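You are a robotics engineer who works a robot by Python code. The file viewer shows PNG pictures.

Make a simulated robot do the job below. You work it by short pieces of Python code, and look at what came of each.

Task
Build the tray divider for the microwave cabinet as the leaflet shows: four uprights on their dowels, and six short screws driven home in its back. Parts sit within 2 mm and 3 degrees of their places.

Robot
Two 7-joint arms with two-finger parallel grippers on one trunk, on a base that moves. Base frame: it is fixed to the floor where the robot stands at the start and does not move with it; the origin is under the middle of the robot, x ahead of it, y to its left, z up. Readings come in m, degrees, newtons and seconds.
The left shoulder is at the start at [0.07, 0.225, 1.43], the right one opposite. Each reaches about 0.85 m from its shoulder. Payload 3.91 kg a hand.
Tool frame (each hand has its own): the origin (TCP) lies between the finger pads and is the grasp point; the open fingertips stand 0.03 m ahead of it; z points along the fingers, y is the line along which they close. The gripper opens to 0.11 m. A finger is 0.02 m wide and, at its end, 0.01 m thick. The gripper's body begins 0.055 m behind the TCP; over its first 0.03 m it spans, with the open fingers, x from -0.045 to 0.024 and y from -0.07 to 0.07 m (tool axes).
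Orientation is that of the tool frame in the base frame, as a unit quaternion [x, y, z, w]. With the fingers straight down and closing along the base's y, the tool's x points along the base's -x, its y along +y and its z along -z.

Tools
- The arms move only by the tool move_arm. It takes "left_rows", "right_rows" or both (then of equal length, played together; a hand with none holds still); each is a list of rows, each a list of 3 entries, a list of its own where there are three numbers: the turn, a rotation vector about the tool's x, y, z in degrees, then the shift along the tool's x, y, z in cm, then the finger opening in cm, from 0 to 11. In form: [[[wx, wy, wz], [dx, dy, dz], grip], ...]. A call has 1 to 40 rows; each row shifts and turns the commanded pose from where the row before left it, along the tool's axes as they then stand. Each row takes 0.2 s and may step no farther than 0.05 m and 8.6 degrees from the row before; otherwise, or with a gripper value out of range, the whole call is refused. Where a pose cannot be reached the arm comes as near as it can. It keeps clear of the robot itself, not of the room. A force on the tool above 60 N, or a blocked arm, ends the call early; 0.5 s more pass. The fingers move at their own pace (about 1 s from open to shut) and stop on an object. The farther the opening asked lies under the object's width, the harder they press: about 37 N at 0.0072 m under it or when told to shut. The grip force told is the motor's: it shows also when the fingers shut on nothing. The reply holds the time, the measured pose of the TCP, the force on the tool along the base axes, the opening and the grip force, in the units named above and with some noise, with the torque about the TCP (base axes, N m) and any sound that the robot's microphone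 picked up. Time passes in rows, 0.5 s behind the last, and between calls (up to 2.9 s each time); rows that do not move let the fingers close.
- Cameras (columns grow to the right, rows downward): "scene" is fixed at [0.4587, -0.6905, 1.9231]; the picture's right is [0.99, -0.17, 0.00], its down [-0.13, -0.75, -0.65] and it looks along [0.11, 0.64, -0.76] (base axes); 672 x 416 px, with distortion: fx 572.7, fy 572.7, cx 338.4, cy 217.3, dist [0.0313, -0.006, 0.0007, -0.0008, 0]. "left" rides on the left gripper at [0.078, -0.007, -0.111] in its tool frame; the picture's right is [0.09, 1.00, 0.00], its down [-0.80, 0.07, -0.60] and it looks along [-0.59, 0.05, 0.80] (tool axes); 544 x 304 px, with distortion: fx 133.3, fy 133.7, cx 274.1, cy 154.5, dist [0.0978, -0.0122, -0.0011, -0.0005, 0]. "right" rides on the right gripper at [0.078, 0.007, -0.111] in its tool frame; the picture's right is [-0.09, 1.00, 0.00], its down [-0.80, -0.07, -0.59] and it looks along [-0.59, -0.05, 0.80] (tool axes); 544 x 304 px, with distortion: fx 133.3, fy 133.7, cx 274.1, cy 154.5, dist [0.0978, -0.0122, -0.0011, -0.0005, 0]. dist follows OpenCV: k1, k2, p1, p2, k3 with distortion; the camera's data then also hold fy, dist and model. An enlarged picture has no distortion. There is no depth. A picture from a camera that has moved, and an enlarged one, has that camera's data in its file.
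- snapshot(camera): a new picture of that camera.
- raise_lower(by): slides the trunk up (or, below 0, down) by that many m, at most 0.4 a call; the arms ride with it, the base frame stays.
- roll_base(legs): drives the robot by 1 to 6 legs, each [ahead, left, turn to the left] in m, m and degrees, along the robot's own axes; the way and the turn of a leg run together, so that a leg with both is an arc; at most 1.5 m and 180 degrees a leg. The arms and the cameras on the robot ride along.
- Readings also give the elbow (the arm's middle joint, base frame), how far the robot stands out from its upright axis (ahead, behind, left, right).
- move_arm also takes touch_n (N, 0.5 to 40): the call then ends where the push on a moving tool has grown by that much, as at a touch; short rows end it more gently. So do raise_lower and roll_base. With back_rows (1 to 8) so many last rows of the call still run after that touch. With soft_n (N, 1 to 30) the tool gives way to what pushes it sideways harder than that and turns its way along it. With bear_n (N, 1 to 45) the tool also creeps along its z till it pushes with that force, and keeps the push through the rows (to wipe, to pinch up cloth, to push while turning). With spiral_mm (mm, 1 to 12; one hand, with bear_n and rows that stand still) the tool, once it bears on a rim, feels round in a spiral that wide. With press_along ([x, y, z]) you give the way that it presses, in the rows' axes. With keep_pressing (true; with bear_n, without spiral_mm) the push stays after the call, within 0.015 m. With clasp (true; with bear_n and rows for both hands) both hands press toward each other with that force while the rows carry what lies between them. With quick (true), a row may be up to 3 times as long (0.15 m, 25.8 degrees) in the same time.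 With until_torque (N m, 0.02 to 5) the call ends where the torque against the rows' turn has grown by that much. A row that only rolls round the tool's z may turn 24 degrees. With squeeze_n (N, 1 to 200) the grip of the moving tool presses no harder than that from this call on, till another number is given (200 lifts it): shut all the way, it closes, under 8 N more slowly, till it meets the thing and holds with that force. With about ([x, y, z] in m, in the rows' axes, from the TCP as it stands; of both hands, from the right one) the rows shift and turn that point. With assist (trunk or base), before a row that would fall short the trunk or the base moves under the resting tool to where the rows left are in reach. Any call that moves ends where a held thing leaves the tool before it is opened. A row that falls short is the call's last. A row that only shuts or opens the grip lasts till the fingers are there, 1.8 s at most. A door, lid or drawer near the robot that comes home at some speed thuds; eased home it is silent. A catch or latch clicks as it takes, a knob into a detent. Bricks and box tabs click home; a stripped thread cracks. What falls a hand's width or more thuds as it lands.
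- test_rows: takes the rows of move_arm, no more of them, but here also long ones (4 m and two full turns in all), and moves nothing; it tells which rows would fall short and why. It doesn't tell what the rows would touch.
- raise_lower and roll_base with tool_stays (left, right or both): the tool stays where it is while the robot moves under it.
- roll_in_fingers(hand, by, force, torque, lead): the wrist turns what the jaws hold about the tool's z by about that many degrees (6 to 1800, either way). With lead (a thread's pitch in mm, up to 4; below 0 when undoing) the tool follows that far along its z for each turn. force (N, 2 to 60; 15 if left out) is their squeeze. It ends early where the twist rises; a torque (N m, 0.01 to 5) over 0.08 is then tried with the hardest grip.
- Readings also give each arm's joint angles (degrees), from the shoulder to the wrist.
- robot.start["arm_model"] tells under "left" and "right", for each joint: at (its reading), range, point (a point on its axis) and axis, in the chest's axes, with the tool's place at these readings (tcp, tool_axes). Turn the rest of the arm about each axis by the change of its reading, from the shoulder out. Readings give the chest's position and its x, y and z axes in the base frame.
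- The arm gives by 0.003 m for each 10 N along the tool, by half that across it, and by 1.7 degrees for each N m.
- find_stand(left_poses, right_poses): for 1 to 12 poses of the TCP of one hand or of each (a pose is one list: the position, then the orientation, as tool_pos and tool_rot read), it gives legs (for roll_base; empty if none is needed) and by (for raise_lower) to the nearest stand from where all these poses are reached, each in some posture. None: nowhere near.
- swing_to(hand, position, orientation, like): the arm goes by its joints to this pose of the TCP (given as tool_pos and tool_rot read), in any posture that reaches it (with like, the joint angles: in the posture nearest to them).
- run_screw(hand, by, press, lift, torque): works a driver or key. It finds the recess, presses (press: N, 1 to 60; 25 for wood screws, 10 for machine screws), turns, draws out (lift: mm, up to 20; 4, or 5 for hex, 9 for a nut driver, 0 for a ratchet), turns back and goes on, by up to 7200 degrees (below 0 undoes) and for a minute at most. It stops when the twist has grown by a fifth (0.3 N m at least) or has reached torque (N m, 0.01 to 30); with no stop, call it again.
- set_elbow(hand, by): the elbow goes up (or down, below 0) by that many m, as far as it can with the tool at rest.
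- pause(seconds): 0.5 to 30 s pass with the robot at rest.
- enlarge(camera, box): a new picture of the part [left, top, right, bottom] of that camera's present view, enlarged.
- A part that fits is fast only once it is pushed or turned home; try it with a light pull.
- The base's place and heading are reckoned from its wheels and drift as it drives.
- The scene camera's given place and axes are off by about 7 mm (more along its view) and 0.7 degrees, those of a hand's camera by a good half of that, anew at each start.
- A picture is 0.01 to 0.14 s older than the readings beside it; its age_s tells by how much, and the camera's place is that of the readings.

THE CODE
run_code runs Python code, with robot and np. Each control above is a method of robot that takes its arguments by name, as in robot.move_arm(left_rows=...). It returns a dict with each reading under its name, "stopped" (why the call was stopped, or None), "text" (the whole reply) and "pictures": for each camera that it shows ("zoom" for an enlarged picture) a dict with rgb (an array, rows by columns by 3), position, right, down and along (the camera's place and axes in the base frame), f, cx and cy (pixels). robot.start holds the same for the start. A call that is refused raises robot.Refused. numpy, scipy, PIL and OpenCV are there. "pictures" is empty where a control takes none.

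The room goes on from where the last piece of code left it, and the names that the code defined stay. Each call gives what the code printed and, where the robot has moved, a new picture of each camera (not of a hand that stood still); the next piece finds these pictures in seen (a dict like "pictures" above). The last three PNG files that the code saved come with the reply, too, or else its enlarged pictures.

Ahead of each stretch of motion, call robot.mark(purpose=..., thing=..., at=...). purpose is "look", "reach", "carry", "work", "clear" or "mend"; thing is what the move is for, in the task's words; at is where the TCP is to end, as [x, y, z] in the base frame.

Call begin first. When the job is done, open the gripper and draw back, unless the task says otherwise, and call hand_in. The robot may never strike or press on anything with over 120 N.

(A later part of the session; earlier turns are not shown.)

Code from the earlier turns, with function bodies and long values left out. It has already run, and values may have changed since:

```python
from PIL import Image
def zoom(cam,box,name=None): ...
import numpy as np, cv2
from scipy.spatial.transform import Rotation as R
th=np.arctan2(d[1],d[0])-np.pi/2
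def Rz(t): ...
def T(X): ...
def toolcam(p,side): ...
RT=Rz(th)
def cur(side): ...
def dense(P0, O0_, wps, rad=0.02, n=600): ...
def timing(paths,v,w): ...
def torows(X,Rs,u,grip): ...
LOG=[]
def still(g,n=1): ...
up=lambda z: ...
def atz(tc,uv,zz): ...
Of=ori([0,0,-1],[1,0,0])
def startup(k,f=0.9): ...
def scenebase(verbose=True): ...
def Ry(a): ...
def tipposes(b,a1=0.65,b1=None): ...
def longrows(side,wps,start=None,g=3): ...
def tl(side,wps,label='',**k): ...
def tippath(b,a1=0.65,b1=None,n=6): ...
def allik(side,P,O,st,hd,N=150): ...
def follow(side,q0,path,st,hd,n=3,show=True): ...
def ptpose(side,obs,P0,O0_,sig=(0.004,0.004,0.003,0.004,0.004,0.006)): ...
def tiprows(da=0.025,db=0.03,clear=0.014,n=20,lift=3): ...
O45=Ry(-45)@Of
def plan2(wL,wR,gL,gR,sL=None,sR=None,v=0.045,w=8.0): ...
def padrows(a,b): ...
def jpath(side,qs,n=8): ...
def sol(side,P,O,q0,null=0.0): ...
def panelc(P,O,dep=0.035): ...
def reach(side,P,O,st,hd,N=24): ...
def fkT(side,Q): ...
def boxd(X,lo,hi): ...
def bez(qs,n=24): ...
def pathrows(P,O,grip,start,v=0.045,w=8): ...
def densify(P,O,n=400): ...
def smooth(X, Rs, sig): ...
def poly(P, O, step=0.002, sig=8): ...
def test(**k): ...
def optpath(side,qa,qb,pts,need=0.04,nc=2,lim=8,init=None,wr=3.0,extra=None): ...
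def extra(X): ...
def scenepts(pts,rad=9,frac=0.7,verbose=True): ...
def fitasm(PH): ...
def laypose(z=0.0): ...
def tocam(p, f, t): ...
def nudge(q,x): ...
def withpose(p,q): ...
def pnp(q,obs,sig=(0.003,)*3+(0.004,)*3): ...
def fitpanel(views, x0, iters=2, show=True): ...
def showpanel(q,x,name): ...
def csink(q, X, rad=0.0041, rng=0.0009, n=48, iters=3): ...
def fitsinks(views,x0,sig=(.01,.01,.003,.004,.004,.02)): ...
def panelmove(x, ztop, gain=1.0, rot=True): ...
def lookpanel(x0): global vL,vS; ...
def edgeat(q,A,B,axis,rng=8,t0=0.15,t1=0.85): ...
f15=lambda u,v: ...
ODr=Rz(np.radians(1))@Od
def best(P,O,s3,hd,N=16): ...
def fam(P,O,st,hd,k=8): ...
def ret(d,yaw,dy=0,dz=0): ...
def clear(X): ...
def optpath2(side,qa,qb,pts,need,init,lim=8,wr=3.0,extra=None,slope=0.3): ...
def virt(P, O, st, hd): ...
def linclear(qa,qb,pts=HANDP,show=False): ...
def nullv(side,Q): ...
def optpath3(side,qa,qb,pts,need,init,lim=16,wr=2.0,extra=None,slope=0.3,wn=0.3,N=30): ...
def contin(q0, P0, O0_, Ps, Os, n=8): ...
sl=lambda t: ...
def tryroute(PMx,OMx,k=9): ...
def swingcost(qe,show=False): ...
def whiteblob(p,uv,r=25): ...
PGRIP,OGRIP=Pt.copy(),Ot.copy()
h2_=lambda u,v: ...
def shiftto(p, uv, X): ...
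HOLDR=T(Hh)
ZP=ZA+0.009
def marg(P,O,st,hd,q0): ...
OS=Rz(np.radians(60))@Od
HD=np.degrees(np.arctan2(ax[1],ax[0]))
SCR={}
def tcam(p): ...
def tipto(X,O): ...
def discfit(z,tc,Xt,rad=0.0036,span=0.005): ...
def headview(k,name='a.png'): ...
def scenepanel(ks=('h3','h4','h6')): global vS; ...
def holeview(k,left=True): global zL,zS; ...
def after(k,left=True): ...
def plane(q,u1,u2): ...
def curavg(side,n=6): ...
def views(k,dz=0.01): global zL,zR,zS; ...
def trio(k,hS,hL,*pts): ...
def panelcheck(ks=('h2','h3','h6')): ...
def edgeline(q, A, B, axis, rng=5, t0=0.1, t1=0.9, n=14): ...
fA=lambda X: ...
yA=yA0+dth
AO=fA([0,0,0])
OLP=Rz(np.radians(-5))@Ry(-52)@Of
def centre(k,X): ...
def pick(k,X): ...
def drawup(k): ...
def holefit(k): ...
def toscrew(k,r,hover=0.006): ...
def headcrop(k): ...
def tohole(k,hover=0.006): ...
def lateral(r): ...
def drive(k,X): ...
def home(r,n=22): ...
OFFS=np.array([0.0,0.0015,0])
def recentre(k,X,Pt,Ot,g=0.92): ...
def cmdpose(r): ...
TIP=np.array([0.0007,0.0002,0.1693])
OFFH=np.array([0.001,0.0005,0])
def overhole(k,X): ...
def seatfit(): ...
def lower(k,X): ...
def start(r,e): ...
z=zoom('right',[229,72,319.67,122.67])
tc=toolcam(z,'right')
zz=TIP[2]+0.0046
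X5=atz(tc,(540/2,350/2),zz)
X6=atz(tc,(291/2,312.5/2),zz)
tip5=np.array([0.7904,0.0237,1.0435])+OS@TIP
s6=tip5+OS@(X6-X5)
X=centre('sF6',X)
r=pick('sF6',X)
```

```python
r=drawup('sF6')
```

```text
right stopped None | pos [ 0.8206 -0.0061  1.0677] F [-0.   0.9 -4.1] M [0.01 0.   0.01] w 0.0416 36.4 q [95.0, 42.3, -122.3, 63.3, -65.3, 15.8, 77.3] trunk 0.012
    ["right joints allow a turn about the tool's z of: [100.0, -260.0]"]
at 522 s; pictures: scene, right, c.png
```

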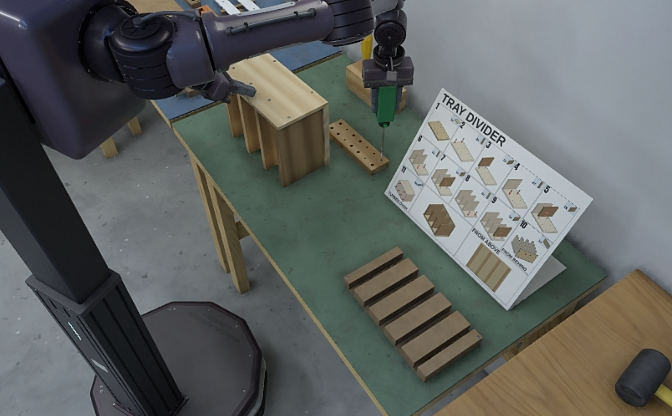

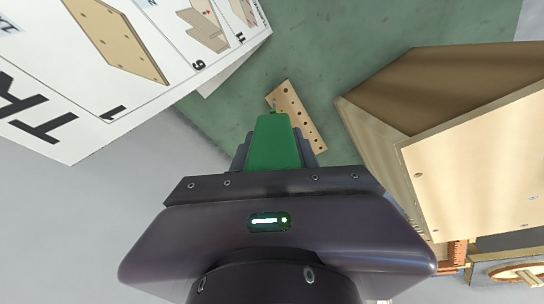

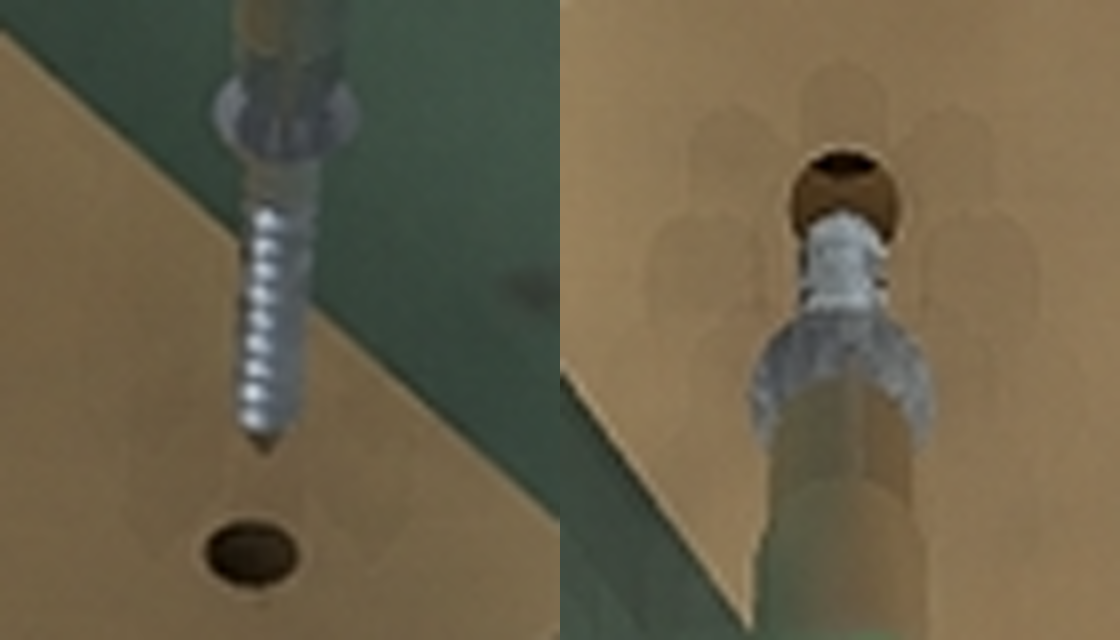

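```python
OFFH=np.array([0.0005,0.0008,0])
r=tohole('h6');X=holefit('h6');views('h6',0.008)
```

```text
14 every row is in reach tip clearance 0.023 from left fingers 0.142
right stopped None | pos [0.7033 0.1336 1.2525] F [-0.4 -0.1 -3. ] M [ 0.03 -0.06 -0.01] w 0.0416 36.3 q [125.6, 33.1, -126.6, 93.9, -72.7, 27.9, 109.4] trunk 0.012
    ["right joints allow a turn about the tool's z of: [60.0, -290.0]"]
left F [ 0.5 -0.2 12.5]
h6 hole minus axis, mm [ 2.85 -0.83  7.12] score 49.8 expected [ 0.8 -1.6  7.1]
at 525 s; pictures: scene, right, c.png, d.png
```

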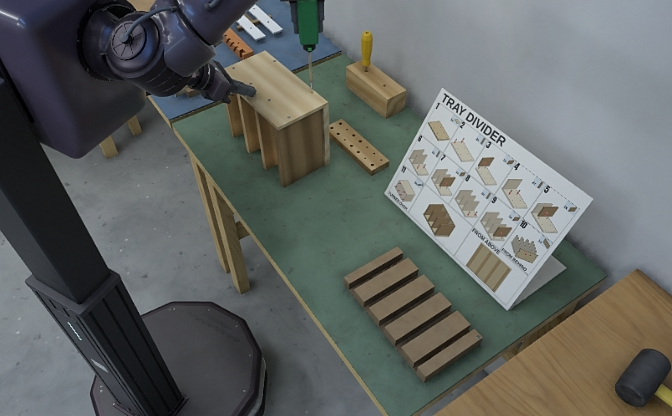

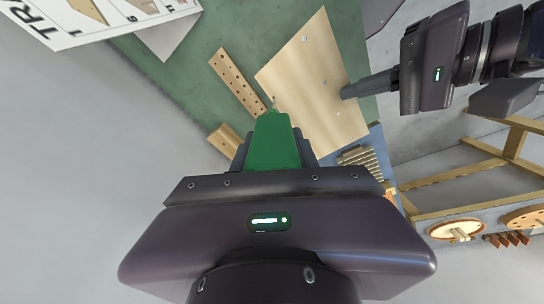

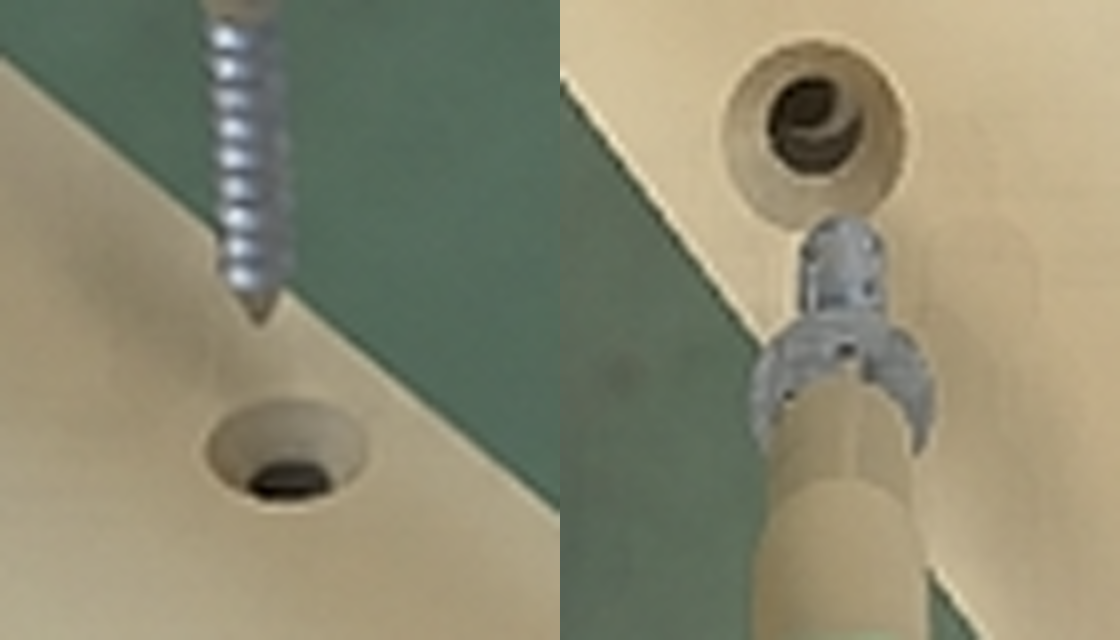

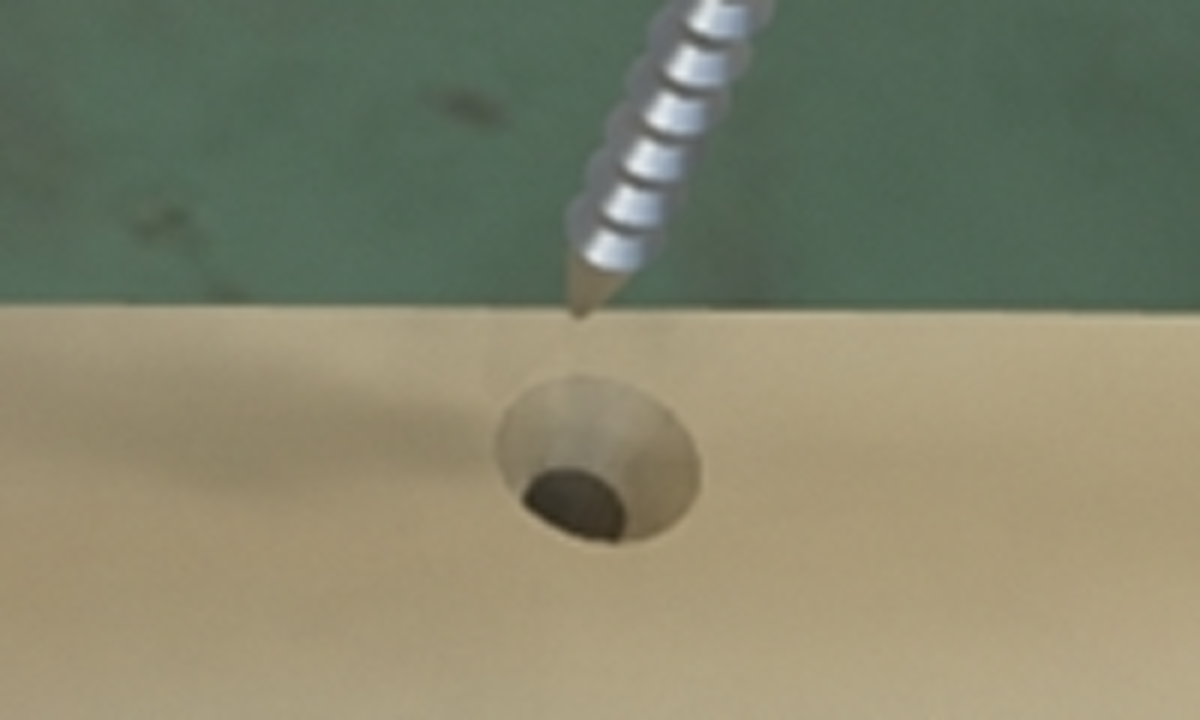

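```python
X=overhole('h6',X);r=lower('h6',X);e=seatfit();views('h6',0.008)
```

```text
right stopped None | pos [0.703  0.1318 1.2528] F [-0.3 -0.1 -3.4] M [-0.03 -0.02  0.  ] w 0.0416 37.3 q [125.8, 33.5, -126.6, 94.3, -72.9, 27.8, 109.2] trunk 0.012
    ["right joints allow a turn about the tool's z of: [60.0, -290.0]"]
h6 hole minus axis, mm [0.13 0.1  7.94] score 48.4 expected [-2.2 -0.9  7.9]
right stopped None | pos [0.704  0.1308 1.2354] F [-0.8 -0.4 -0.9] M [ 0.01  0.11 -0.02] w 0.0416 36.8 q [123.7, 33.8, -126.8, 94.2, -71.5, 26.2, 109.5] trunk 0.012
    ["right joints allow a turn about the tool's z of: [60.0, -290.0]"]
point in at 1.2354
head [  1.    0.3 165.8] 1.03 hole minus head [ 0.1  0.1 13.3] 76.0
at 528 s; pictures: scene, right, c.png, d.png
```

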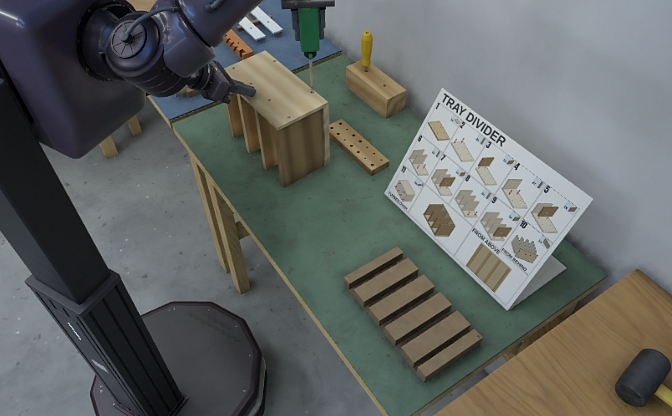

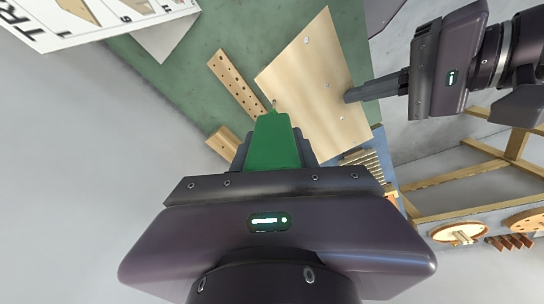

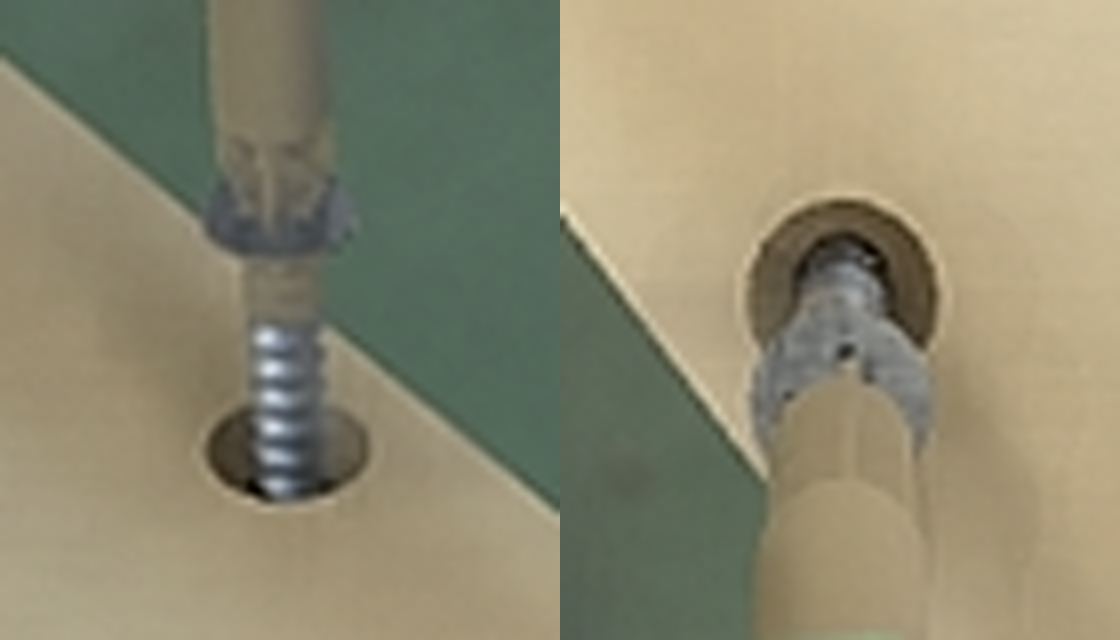

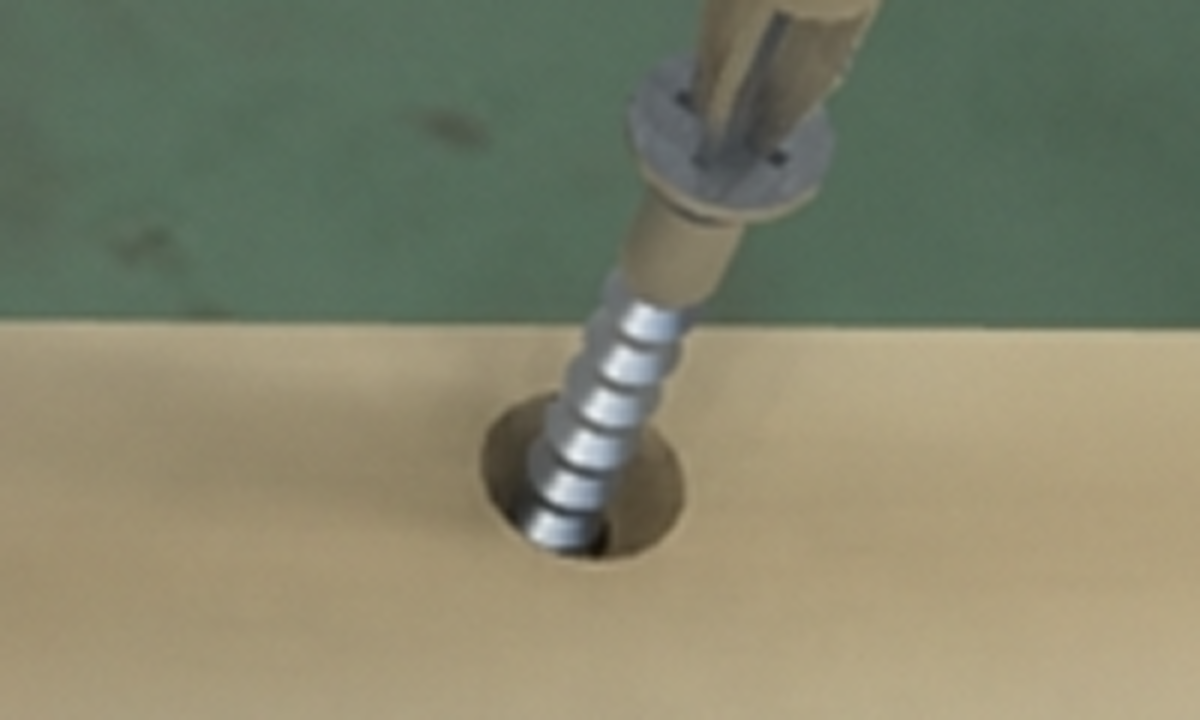

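```python
r,ok=start(r,e);print(ok);views('h6',0.008)
```

```text
right stopped None | pos [0.7042 0.1308 1.2334] F [-1.5 -0.4  9.2] M [-0.2   0.21  0.1 ] w 0.0416 37.7 q [123.1, 33.2, -126.9, 93.3, -71.5, 26.2, 109.0] trunk 0.012
    ["right joints allow a turn about the tool's z of: [60.0, -290.0]"]
start: sank 0.002 mean F [-1.1 -1.   9.3]
True
at 531 s; pictures: scene, right, c.png, d.png
```

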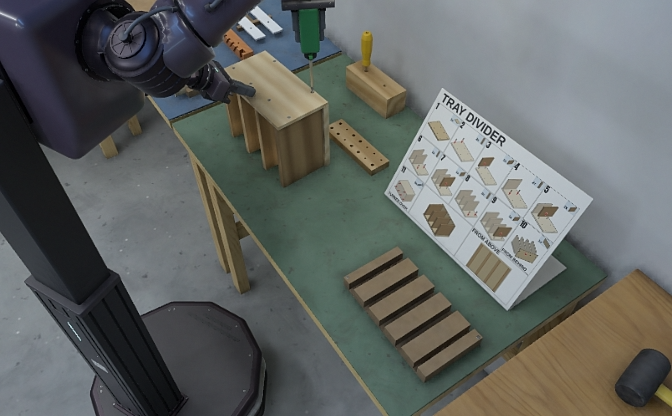

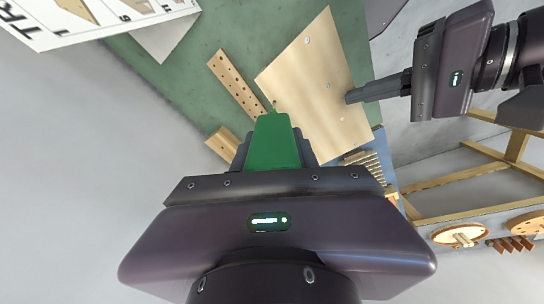

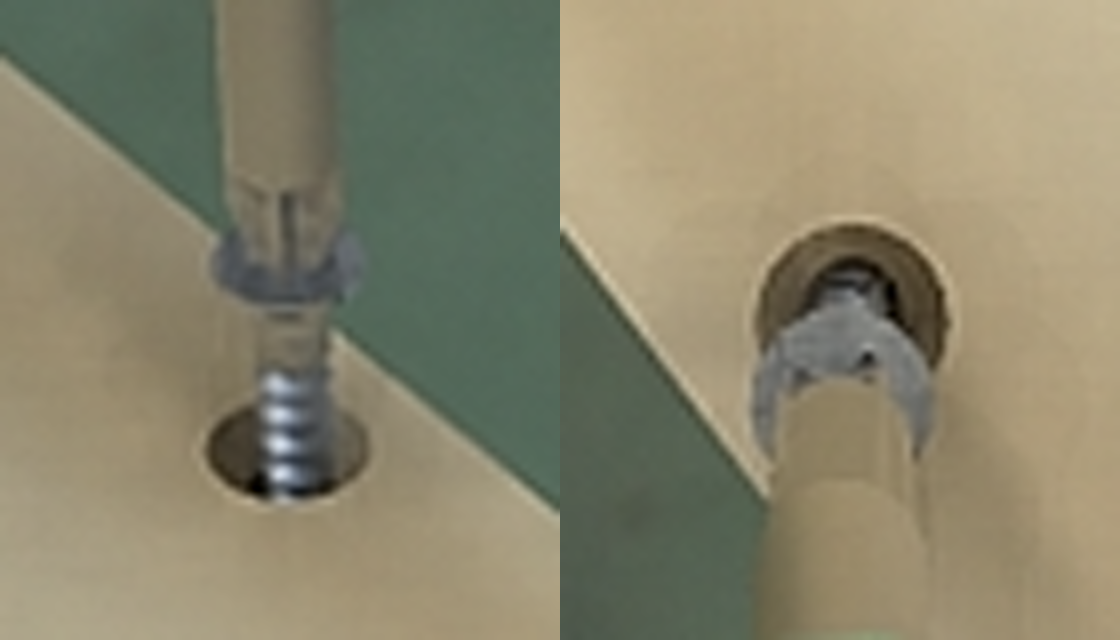

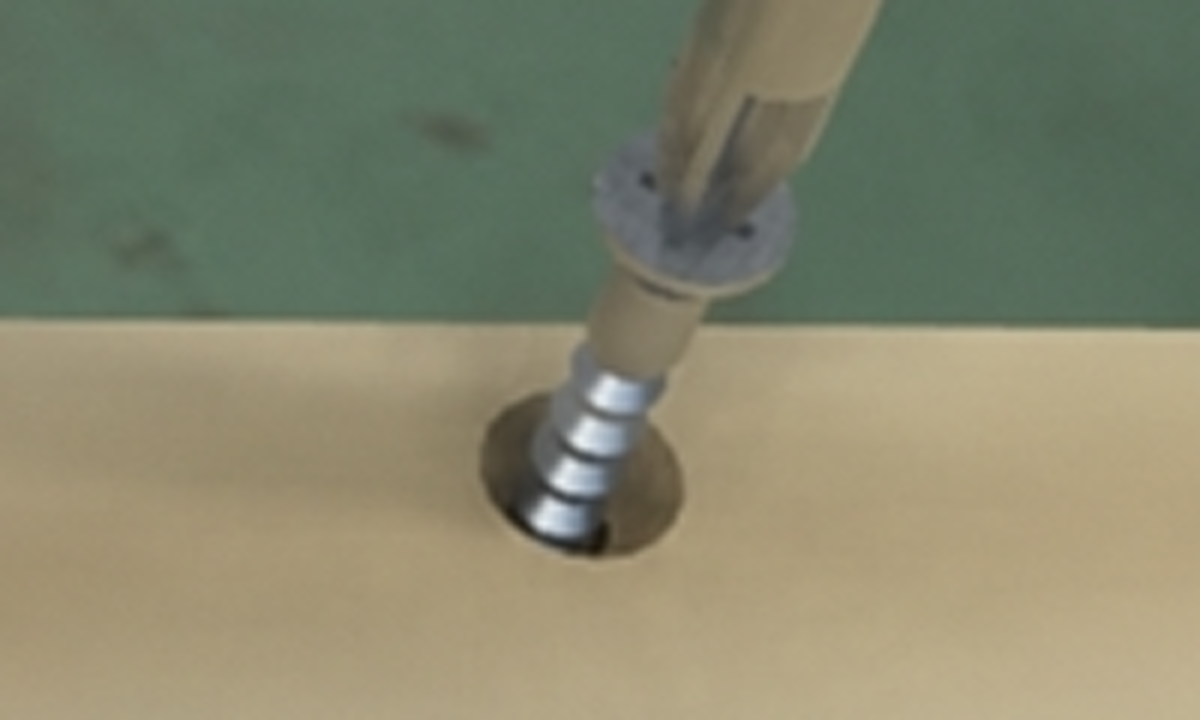

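```python
r=home(r,22); views('h6',0.003)
```

```text
side shift [0.171 0.057 0.001]
right stopped None | pos [0.7025 0.1314 1.2207] F [-0.8 -2.1 24.3] M [-0.39  0.15  0.64] w 0.0416 36.7 q [121.6, 33.3, -127.0, 93.5, -70.5, 24.5, 108.7] trunk 0.012
    ["right joints allow a turn about the tool's z of: [60.0, -290.0]"]
end z 1.2207 sank 0.0127 twist 0.64
at 539 s; pictures: scene, right, c.png, d.png
```

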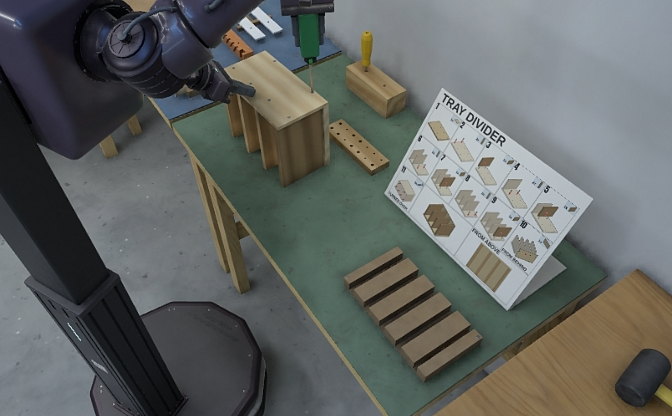

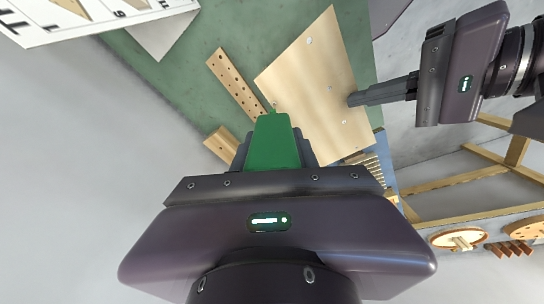

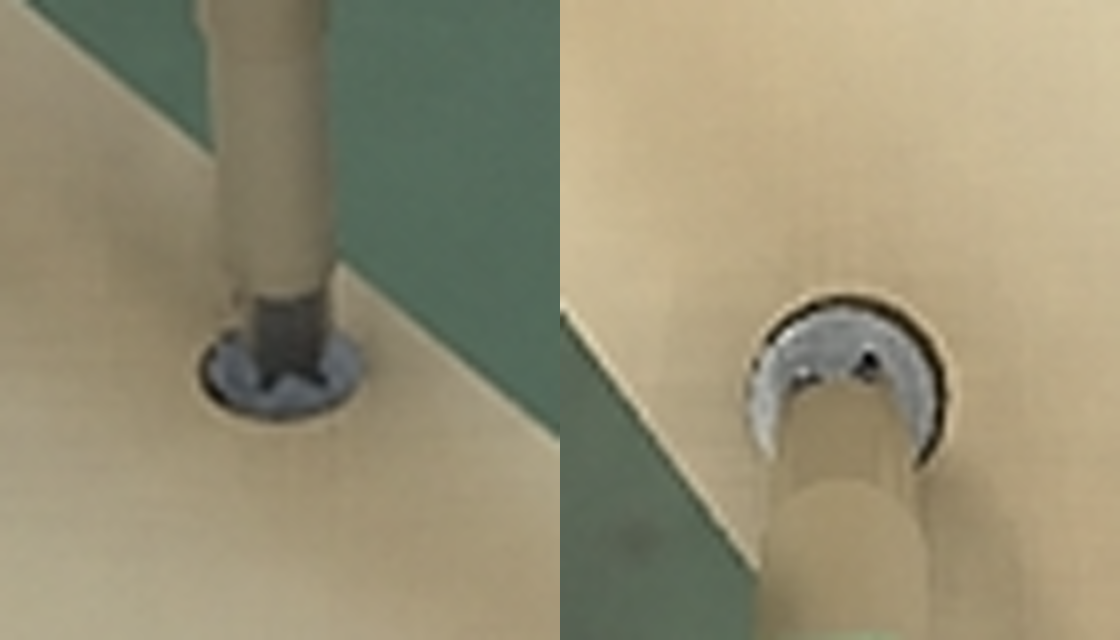

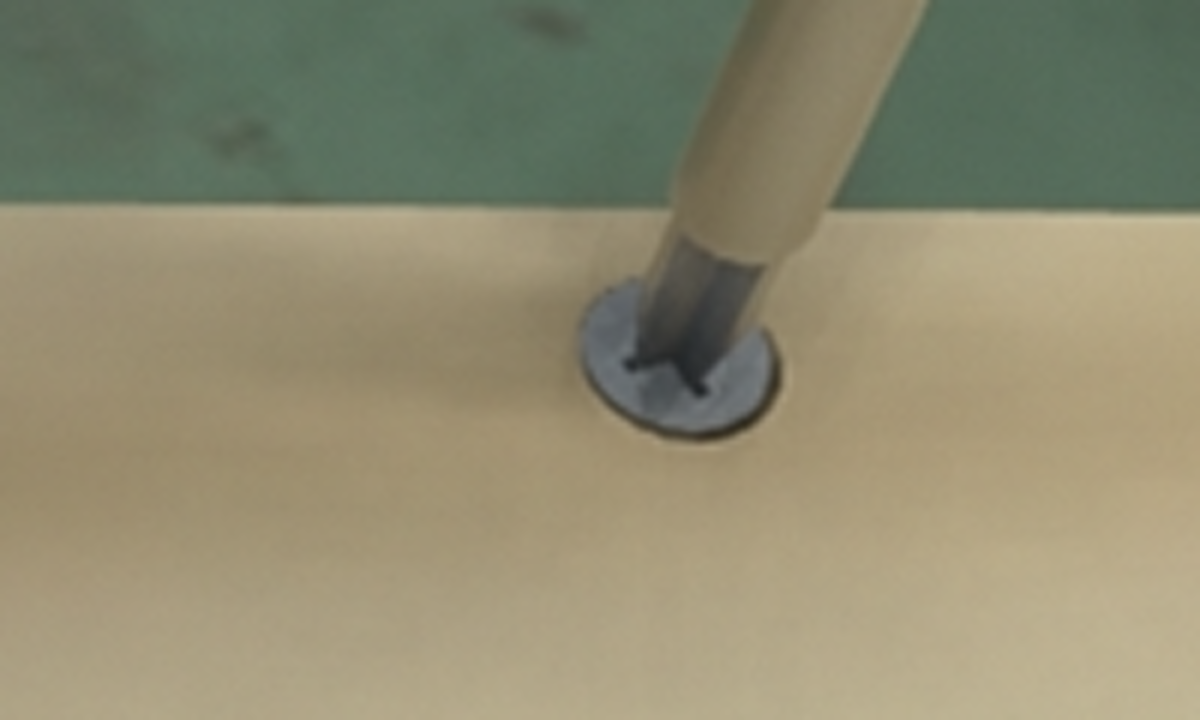

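```python
rlast=r
z1=zoom('scene',[380,165,492,234.3]);z2=zoom('scene',[410,190,522,259.3]);z3=zoom('scene',[455,225,567,294.3])
Image.fromarray(z1['rgb']).resize((1344,832),Image.LANCZOS).save('a.png');Image.fromarray(z2['rgb']).resize((1344,832),Image.LANCZOS).save('b.png');Image.fromarray(z3['rgb']).resize((1344,832),Image.LANCZOS).save('c.png')
```

```text
at 539 s; pictures: a.png, b.png, c.png
```

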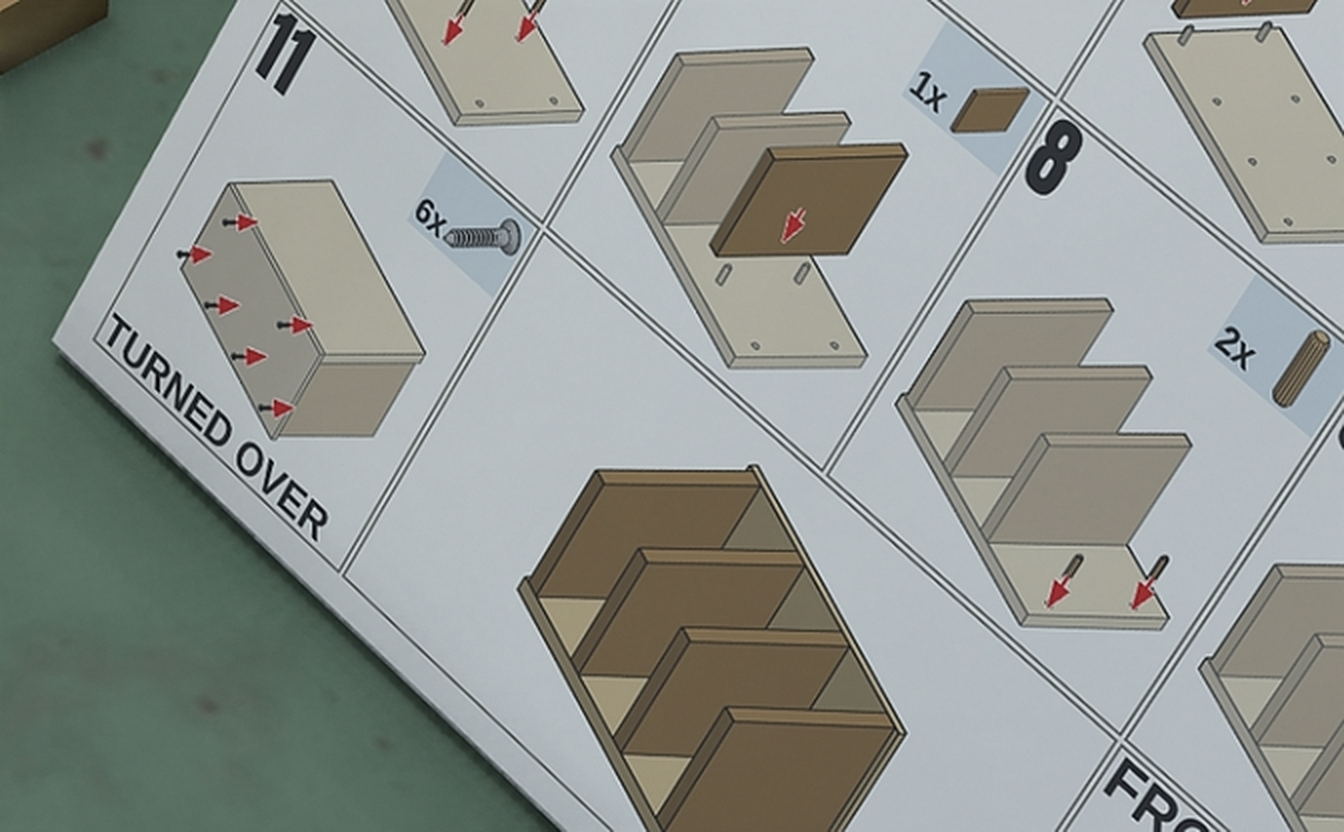

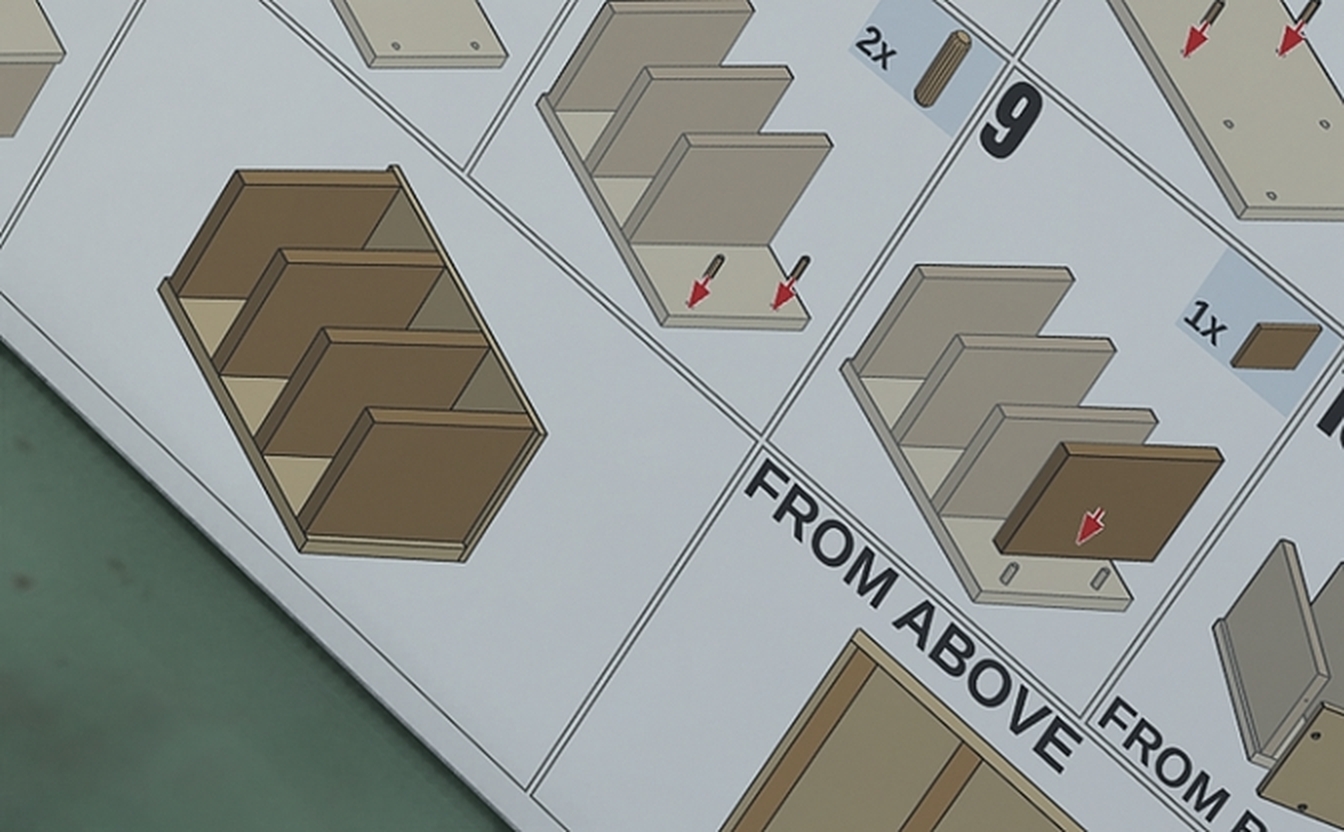

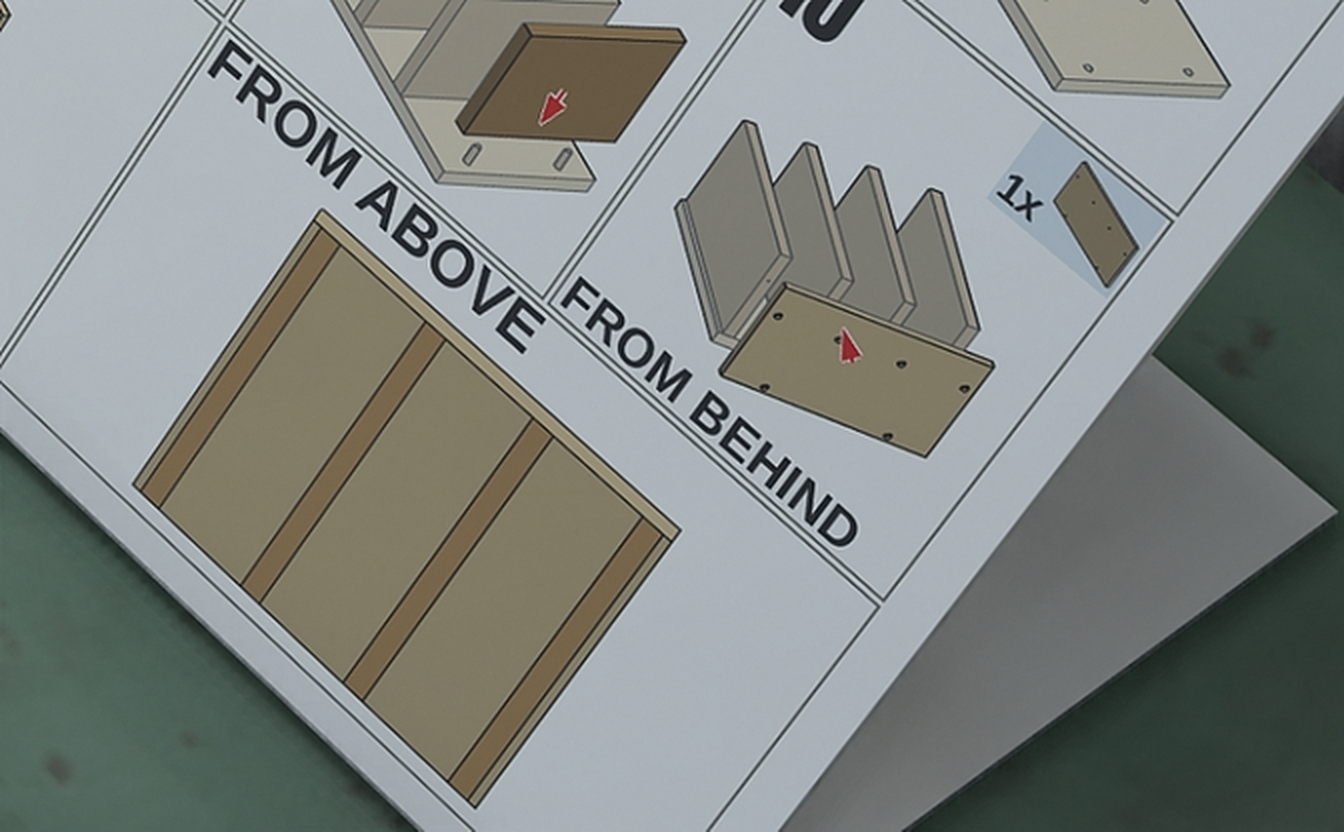

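```python
print(len(LOG))
def desc(i):
    r=LOG[i];s=f"{i} t={r.get('time')} ch={T(np.array(r['chest position'])).round(3)} hd={r['robot x, y, heading'][2]-np.degrees(th) if th<7 else r['robot x, y, heading'][2]-th:.1f}"
    for sd in ('left','right'):
        if sd+'_tool_pos' in r:
            O=RT.T@R.from_quat(r[sd+'_tool_rot']).as_matrix()
            s+=f"\n    {sd[0]} P={T(r[sd+'_tool_pos']).round(3)} z={O[:,2].round(2)} x={O[:,0].round(2)} F={T(r[sd+'_wrist_force']).round(1)} M={T(r[sd+'_moment']).round(2)} w={r[sd+'_grip_width']} q={np.round(r[sd+'_joint angles']).astype(int).tolist()}"
    return s
idx=[i for i,r in enumerate(LOG) if 'left_grip_width' in r and 'right_grip_width' in r and 0.01<r['left_grip_width']<0.022 and 0.01<r['right_grip_width']<0.022]
print(idx)
for i in range(max(idx[0]-3,0),min(idx[-1]+6,len(LOG))): print(desc(i))
```

```text
145
[75]
72 t=212.9 ch=[0.273 0.17  1.43 ] hd=23.9
    l P=[0.436 0.758 1.105] z=[-0. -0. -1.] x=[-0.91 -0.4   0.  ] F=[-0.  -0.1 -0.3] M=[-0.   -0.01  0.01] w=0.11 q=[-32, 105, 10, 102, -65, 8, 109]
    r P=[0.631 0.037 0.939] z=[ 0.  0. -1.] x=[ 1.   -0.01  0.  ] F=[ 0.5 -2.4 42.5] M=[-0.17  0.28 -0.08] w=0.0149 q=[47, 69, -94, 118, -54, -32, -27]
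73 t=213.9 ch=[0.277 0.171 1.429] hd=24.0
    l P=[0.438 0.759 1.105] z=[-0. -0. -1.] x=[-0.91 -0.4   0.  ] F=[ 0.5  0.6 -0.8] M=[-0.    0.02 -0.02] w=0.11 q=[-31, 104, 9, 102, -66, 7, 109]
    r P=[0.631 0.036 0.939] z=[ 0.  0. -1.] x=[ 1.   -0.01  0.  ] F=[3.  1.4 5.8] M=[-0.02  0.13  0.09] w=0.0149 q=[47, 69, -94, 118, -54, -33, -27]
74 t=221.4 ch=[0.278 0.168 1.43 ] hd=24.0
    l P=[0.633 0.278 1.031] z=[ 0. -0. -1.] x=[ 1.   -0.01  0.  ] F=[-0.3  0.5 -0.7] M=[-0.02  0.01  0.01] w=0.034 q=[86, 3, -112, 94, -68, -6, -24]
    r P=[0.631 0.036 0.939] z=[ 0.  0. -1.] x=[ 1.   -0.01  0.  ] F=[0.8 4.4 8.6] M=[-0.11  0.07  0.  ] w=0.0149 q=[48, 69, -94, 118, -54, -33, -27]
75 t=224.0 ch=[0.278 0.168 1.43 ] hd=24.0
    l P=[0.633 0.278 0.941] z=[ 0. -0. -1.] x=[ 1.   -0.01  0.  ] F=[ 0.   2.9 -0.4] M=[0.02 0.01 0.05] w=0.0146 q=[76, -1, -119, 82, -60, -10, -31]
    r P=[0.631 0.036 0.939] z=[ 0.  0. -1.] x=[ 1.   -0.01  0.  ] F=[0.5 2.9 8.1] M=[-0.11  0.05  0.  ] w=0.0149 q=[48, 69, -95, 118, -54, -33, -27]
76 t=244.5 ch=[0.276 0.165 1.43 ] hd=24.0
    l P=[0.626 0.336 1.144] z=[ 0.7   0.   -0.72] x=[ 0.72 -0.    0.7 ] F=[ 0.2 -0.8  0.7] M=[-0.02  0.01 -0.01] w=0.0317 q=[9, 34, -57, 135, 15, -76, -151]
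    r P=[ 0.587 -0.502  0.964] z=[ 0.  0. -1.] x=[ 1.   -0.03  0.  ] F=[ 0.9 -0.5  0.4] M=[ 0.03 -0.01  0.  ] w=0.0088 q=[-45, 96, -67, 61, 26, 30, -48]
77 t=251.0 ch=[0.275 0.169 1.43 ] hd=24.0
    l P=[0.626 0.338 1.144] z=[ 0.69 -0.   -0.72] x=[ 0.72 -0.    0.69] F=[-0.6  0.1 -0.1] M=[0.02 0.04 0.  ] w=0.0317 q=[10, 34, -57, 135, 11, -76, -147]
    r P=[0.595 0.205 1.076] z=[1.   0.04 0.01] x=[ 0.04 -1.    0.  ] F=[ 0.6 -0.3 -2.7] M=[-0.01  0.08  0.02] w=0.0088 q=[-38, 1, -50, 105, 68, 30, -90]
78 t=252.5 ch=[0.275 0.169 1.43 ] hd=24.0
    l P=[0.626 0.338 1.144] z=[ 0.69 -0.   -0.72] x=[ 0.72 -0.    0.69] F=[-0.7 -0.6 -0.5] M=[ 0.02  0.   -0.01] w=0.0317 q=[10, 34, -57, 135, 11, -76, -147]
    r P=[0.599 0.208 1.056] z=[1.   0.04 0.  ] x=[ 0.04 -1.    0.  ] F=[ 0.1 -0.3 -2.1] M=[ 0.02  0.08 -0.01] w=0.0088 q=[-36, 0, -48, 100, 68, 30, -87]
79 t=253.9 ch=[0.275 0.169 1.43 ] hd=24.0
    l P=[0.626 0.338 1.144] z=[ 0.69 -0.   -0.72] x=[ 0.72 -0.    0.69] F=[-0.1  0.3  0.6] M=[-0.01 -0.04 -0.03] w=0.0317 q=[10, 34, -57, 135, 11, -76, -147]
    r P=[0.6   0.208 1.055] z=[1.   0.04 0.  ] x=[ 0.04 -1.   -0.  ] F=[ 0.2  0.5 -0.5] M=[ 0.06  0.11 -0.01] w=0.0088 q=[-36, 0, -48, 100, 68, 30, -86]
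80 t=257.1 ch=[0.276 0.166 1.429] hd=24.0
    l P=[0.624 0.337 1.144] z=[ 0.7  -0.   -0.72] x=[ 0.72 -0.    0.7 ] F=[ 0.4 -1.1  0.5] M=[-0.   -0.01  0.01] w=0.0317 q=[10, 34, -57, 135, 11, -76, -147]
    r P=[0.508 0.189 1.053] z=[ 0.82  0.58 -0.  ] x=[ 0.58 -0.82 -0.  ] F=[-0.3 -0.1  0.6] M=[0.02 0.   0.  ] w=0.0346 q=[-44, 30, -56, 111, 55, 33, -83]
at 539 s; pictures: none, as the robot has not moved
```

```python
import types
import linecache,re
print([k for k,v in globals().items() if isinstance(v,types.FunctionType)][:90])
fn=[k for k in linecache.cache.keys() if not k.startswith('/usr') and 'site-packages' not in k]
print(len(fn),fn[:5],fn[-3:])
for nm in ('PLg','PRg','cB','ywB','PL','PR','ZB','ZT','ZU','YU','DEP','PGRIP','HOLDR','ZH','ch','ch1','HD','HD1'):
    print(nm,np.round(globals()[nm],4) if not isinstance(globals()[nm],dict) else globals()[nm])
print(OGRIP.round(3),ODr.round(3),Of.round(3),O45.round(3),OLP.round(3),sep='\n')
```

```text
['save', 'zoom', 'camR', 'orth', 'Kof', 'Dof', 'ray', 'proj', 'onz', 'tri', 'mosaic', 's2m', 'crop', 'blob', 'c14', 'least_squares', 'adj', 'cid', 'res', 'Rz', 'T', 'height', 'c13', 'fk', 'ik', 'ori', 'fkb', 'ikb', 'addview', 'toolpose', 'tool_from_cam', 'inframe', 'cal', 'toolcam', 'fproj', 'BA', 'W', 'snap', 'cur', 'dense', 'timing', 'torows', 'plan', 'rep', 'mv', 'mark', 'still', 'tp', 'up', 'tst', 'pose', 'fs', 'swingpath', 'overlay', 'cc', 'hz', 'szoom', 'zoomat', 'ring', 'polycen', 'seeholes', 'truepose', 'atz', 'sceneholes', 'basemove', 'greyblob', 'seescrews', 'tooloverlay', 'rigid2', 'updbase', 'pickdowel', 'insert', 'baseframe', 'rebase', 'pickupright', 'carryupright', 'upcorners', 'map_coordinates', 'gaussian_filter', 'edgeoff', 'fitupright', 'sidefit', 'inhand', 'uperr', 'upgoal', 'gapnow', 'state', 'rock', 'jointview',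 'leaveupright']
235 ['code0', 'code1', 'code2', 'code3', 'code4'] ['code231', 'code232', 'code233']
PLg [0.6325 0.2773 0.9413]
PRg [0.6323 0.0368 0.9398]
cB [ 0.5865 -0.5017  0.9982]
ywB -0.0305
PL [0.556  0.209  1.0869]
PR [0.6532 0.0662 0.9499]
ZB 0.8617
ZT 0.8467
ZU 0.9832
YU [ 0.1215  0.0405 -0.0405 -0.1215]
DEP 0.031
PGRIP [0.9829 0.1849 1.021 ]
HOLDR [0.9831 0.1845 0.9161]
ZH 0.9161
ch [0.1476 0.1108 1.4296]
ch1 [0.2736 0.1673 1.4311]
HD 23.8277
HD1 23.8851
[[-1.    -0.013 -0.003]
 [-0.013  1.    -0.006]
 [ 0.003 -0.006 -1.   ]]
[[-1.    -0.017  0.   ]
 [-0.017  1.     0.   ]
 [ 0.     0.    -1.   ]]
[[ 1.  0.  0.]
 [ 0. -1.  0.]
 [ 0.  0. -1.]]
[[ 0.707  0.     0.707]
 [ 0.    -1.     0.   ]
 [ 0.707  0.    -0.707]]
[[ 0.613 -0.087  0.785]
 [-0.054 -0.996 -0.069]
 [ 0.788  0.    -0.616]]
at 539 s; pictures: none, as the robot has not moved
```

```python
r=rlast
Pc,Oc,P=cmdpose(r);print(Pc,P)
fwd=Rz(np.radians(HD))@np.array([0.14,0,0]);print(fwd)
Ps=tipto(HOLDR+up(0.028),ODr)-fwd;print(Ps)
P0=np.r_[Pc[:2],P[2]+0.004]
pa=dense(P0,Oc,[(P0+up(0.02),Oc,0.01),(np.array([0.76,0.13,1.25]),None,0.04),(Ps+np.array([-0.01,0,0.05]),ODr,0.04),(Ps,ODr)])
Xt=pa[0]+pa[1].apply(TIP);print('tip clearance',boxd((Xt-AO)@Rz(yA),(0,-0.135,0.8),(0.145,0.135,ZP))[70:].min())
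rr=[[[0,0,0],[0,0,-(P0[2]-Pc[2])*50],0]]*2+torows(*pa,timing([pa],0.03,7),0)
PL,OL=cur('left');print(PL,np.degrees(R.from_matrix(OL.T@OLP).as_rotvec()))
OLw=Rz(yA)@Ry(-68)@Of
PLw=np.array([0.50,0.29,1.125])
paL=dense(PL-up(0.004),OL,[(PL+up(0.022),OL,0.012),(PLw,OLw)])
rl=still(0,3)+torows(*paL,timing([paL],0.02,5),lambda u,P:0 if u<0.45 else 3.4)
rl,rr=padrows(rl,rr);print(len(rl));test(left_rows=rl,right_rows=rr)
qR=np.array(r['right_joint angles'],float)
for i in range(0,600,40): qR=sol('right',pa[0][i],pa[1][i].as_matrix(),qR,0.0)[0]
print(sol('right',Ps,ODr,qR,0.0))
qRend=sol('right',Ps,ODr,qR,0.0)[0]
print(sol('right',Ps-up(0.095),ODr,qRend,0.0))
print([ (i,LOG[i]['time'],T(LOG[i]['right_tool_pos']).round(3).tolist(),LOG[i]['right_joint angles'],LOG[i]['right_grip_width'],T(LOG[i]['right_wrist_force']).round(1).tolist()) for i in range(81,95)])
```

```text
[0.70264626 0.1317459  1.210307  ] [0.70253281 0.13143456 1.2207    ]
[0.128067   0.05655833 0.        ]
[0.85572794 0.12774229 1.11336968]
tip clearance 0.020534665786153955
[0.55753896 0.20685955 1.0876267 ] [0.29198006 0.4326805  0.01169072]
15
every row is in reach
(array([  94.12066104,   12.12926957, -133.13487769,   33.00799892,  -67.69803482,   36.90773561,  139.58416802]), np.float64(5.521300344896777e-16), np.float64(13.865122313161407), array([ 0.36253357, -0.27693654,  0.00823478]))
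(array([  79.92947394,    4.8127494 , -144.03758764,   17.45732939,  -54.52963963,   45.73464614,  145.90887097]), np.float64(1.68289496083296e-16), np.float64(2.962412360531715), array([ 0.35864713, -0.2414698 , -0.06772538]))
[(81, 261.4, [0.758, 0.053, 1.171], [-29.2, 107.4, -45.7, 128.9, 61.7, 2.1, 55.4], 0.0598, [0.5, 0.2, -0.3]), (82, 269.1, [0.983, 0.183, 1.124], [92.8, 16.5, -116.8, 33.5, -77.1, 23.0, 132.0], 0.0598, [-0.4, -0.4, -0.3]), (83, 271.5, [0.984, 0.185, 1.027], [79.7, 5.4, -134.4, 14.8, -63.1, 38.9, 136.3], 0.0519, [0.3, -0.3, -0.8]), (84, 273.0, [0.985, 0.184, 1.022], [79.2, 5.2, -136.3, 14.9, -61.3, 40.4, 138.1], 0.0519, [-0.1, -0.9, 2.2]), (85, 274.2, [0.985, 0.184, 1.022], [79.2, 4.9, -137.7, 14.8, -60.7, 41.6, 138.9], 0.0419, [-0.1, 0.2, 1.6]), (86, 276.1, [0.984, 0.184, 1.109], [92.1, 14.4, -122.6, 31.8, -73.7, 27.8, 133.9], 0.0419, [-0.1, 0.4, -3.5]), (87, 282.2, [0.82, 0.054, 1.052], [92.2, 33.7, -122.1, 58.8, -63.5, 17.2, 82.3], 0.0419, [0.4, -0.4, -3.0]), (88, 284.0, [0.819, 0.054, 1.052], [92.1, 33.5, -122.2, 58.4, -63.4, 17.4, 82.2], 0.0419, [0.8, 0.4, -4.1]), (89, 310.9, [0.819, 0.055, 1.061], [92.6, 33.9, -120.7, 58.9, -65.3, 16.5, 81.7], 0.0419, [-0.0, 1.1, -2.9]), (90, 314.3, [0.606, 0.084, 1.252], [132.7, 47.7, -123.9, 120.8, -75.4, 23.2, 121.4], 0.0419, [0.5, 0.2, -3.3]), (91, 315.8, [0.606, 0.087, 1.252], [132.5, 47.3, -123.8, 120.4, -75.3, 23.3, 121.5], 0.0419, [-0.5, 0.0, -2.4]), (92, 348.2, [0.602, 0.083, 1.238], [128.9, 50.3, -122.1, 121.8, -75.1, 20.2, 121.0], 0.0419, [-0.3, -0.1, -2.8]), (93, 349.9, [0.605, 0.088, 1.243], [129.0, 48.1, -121.3, 120.7, -76.2, 20.9, 121.6], 0.0419, [0.1, -0.7, -3.5]), (94, 351.3, [0.606, 0.088, 1.237], [128.3, 48.3, -121.6, 120.7, -75.9, 20.1, 121.4], 0.0419, [-0.0, 0.2, -3.9])]
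at 539 s; pictures: scene
```

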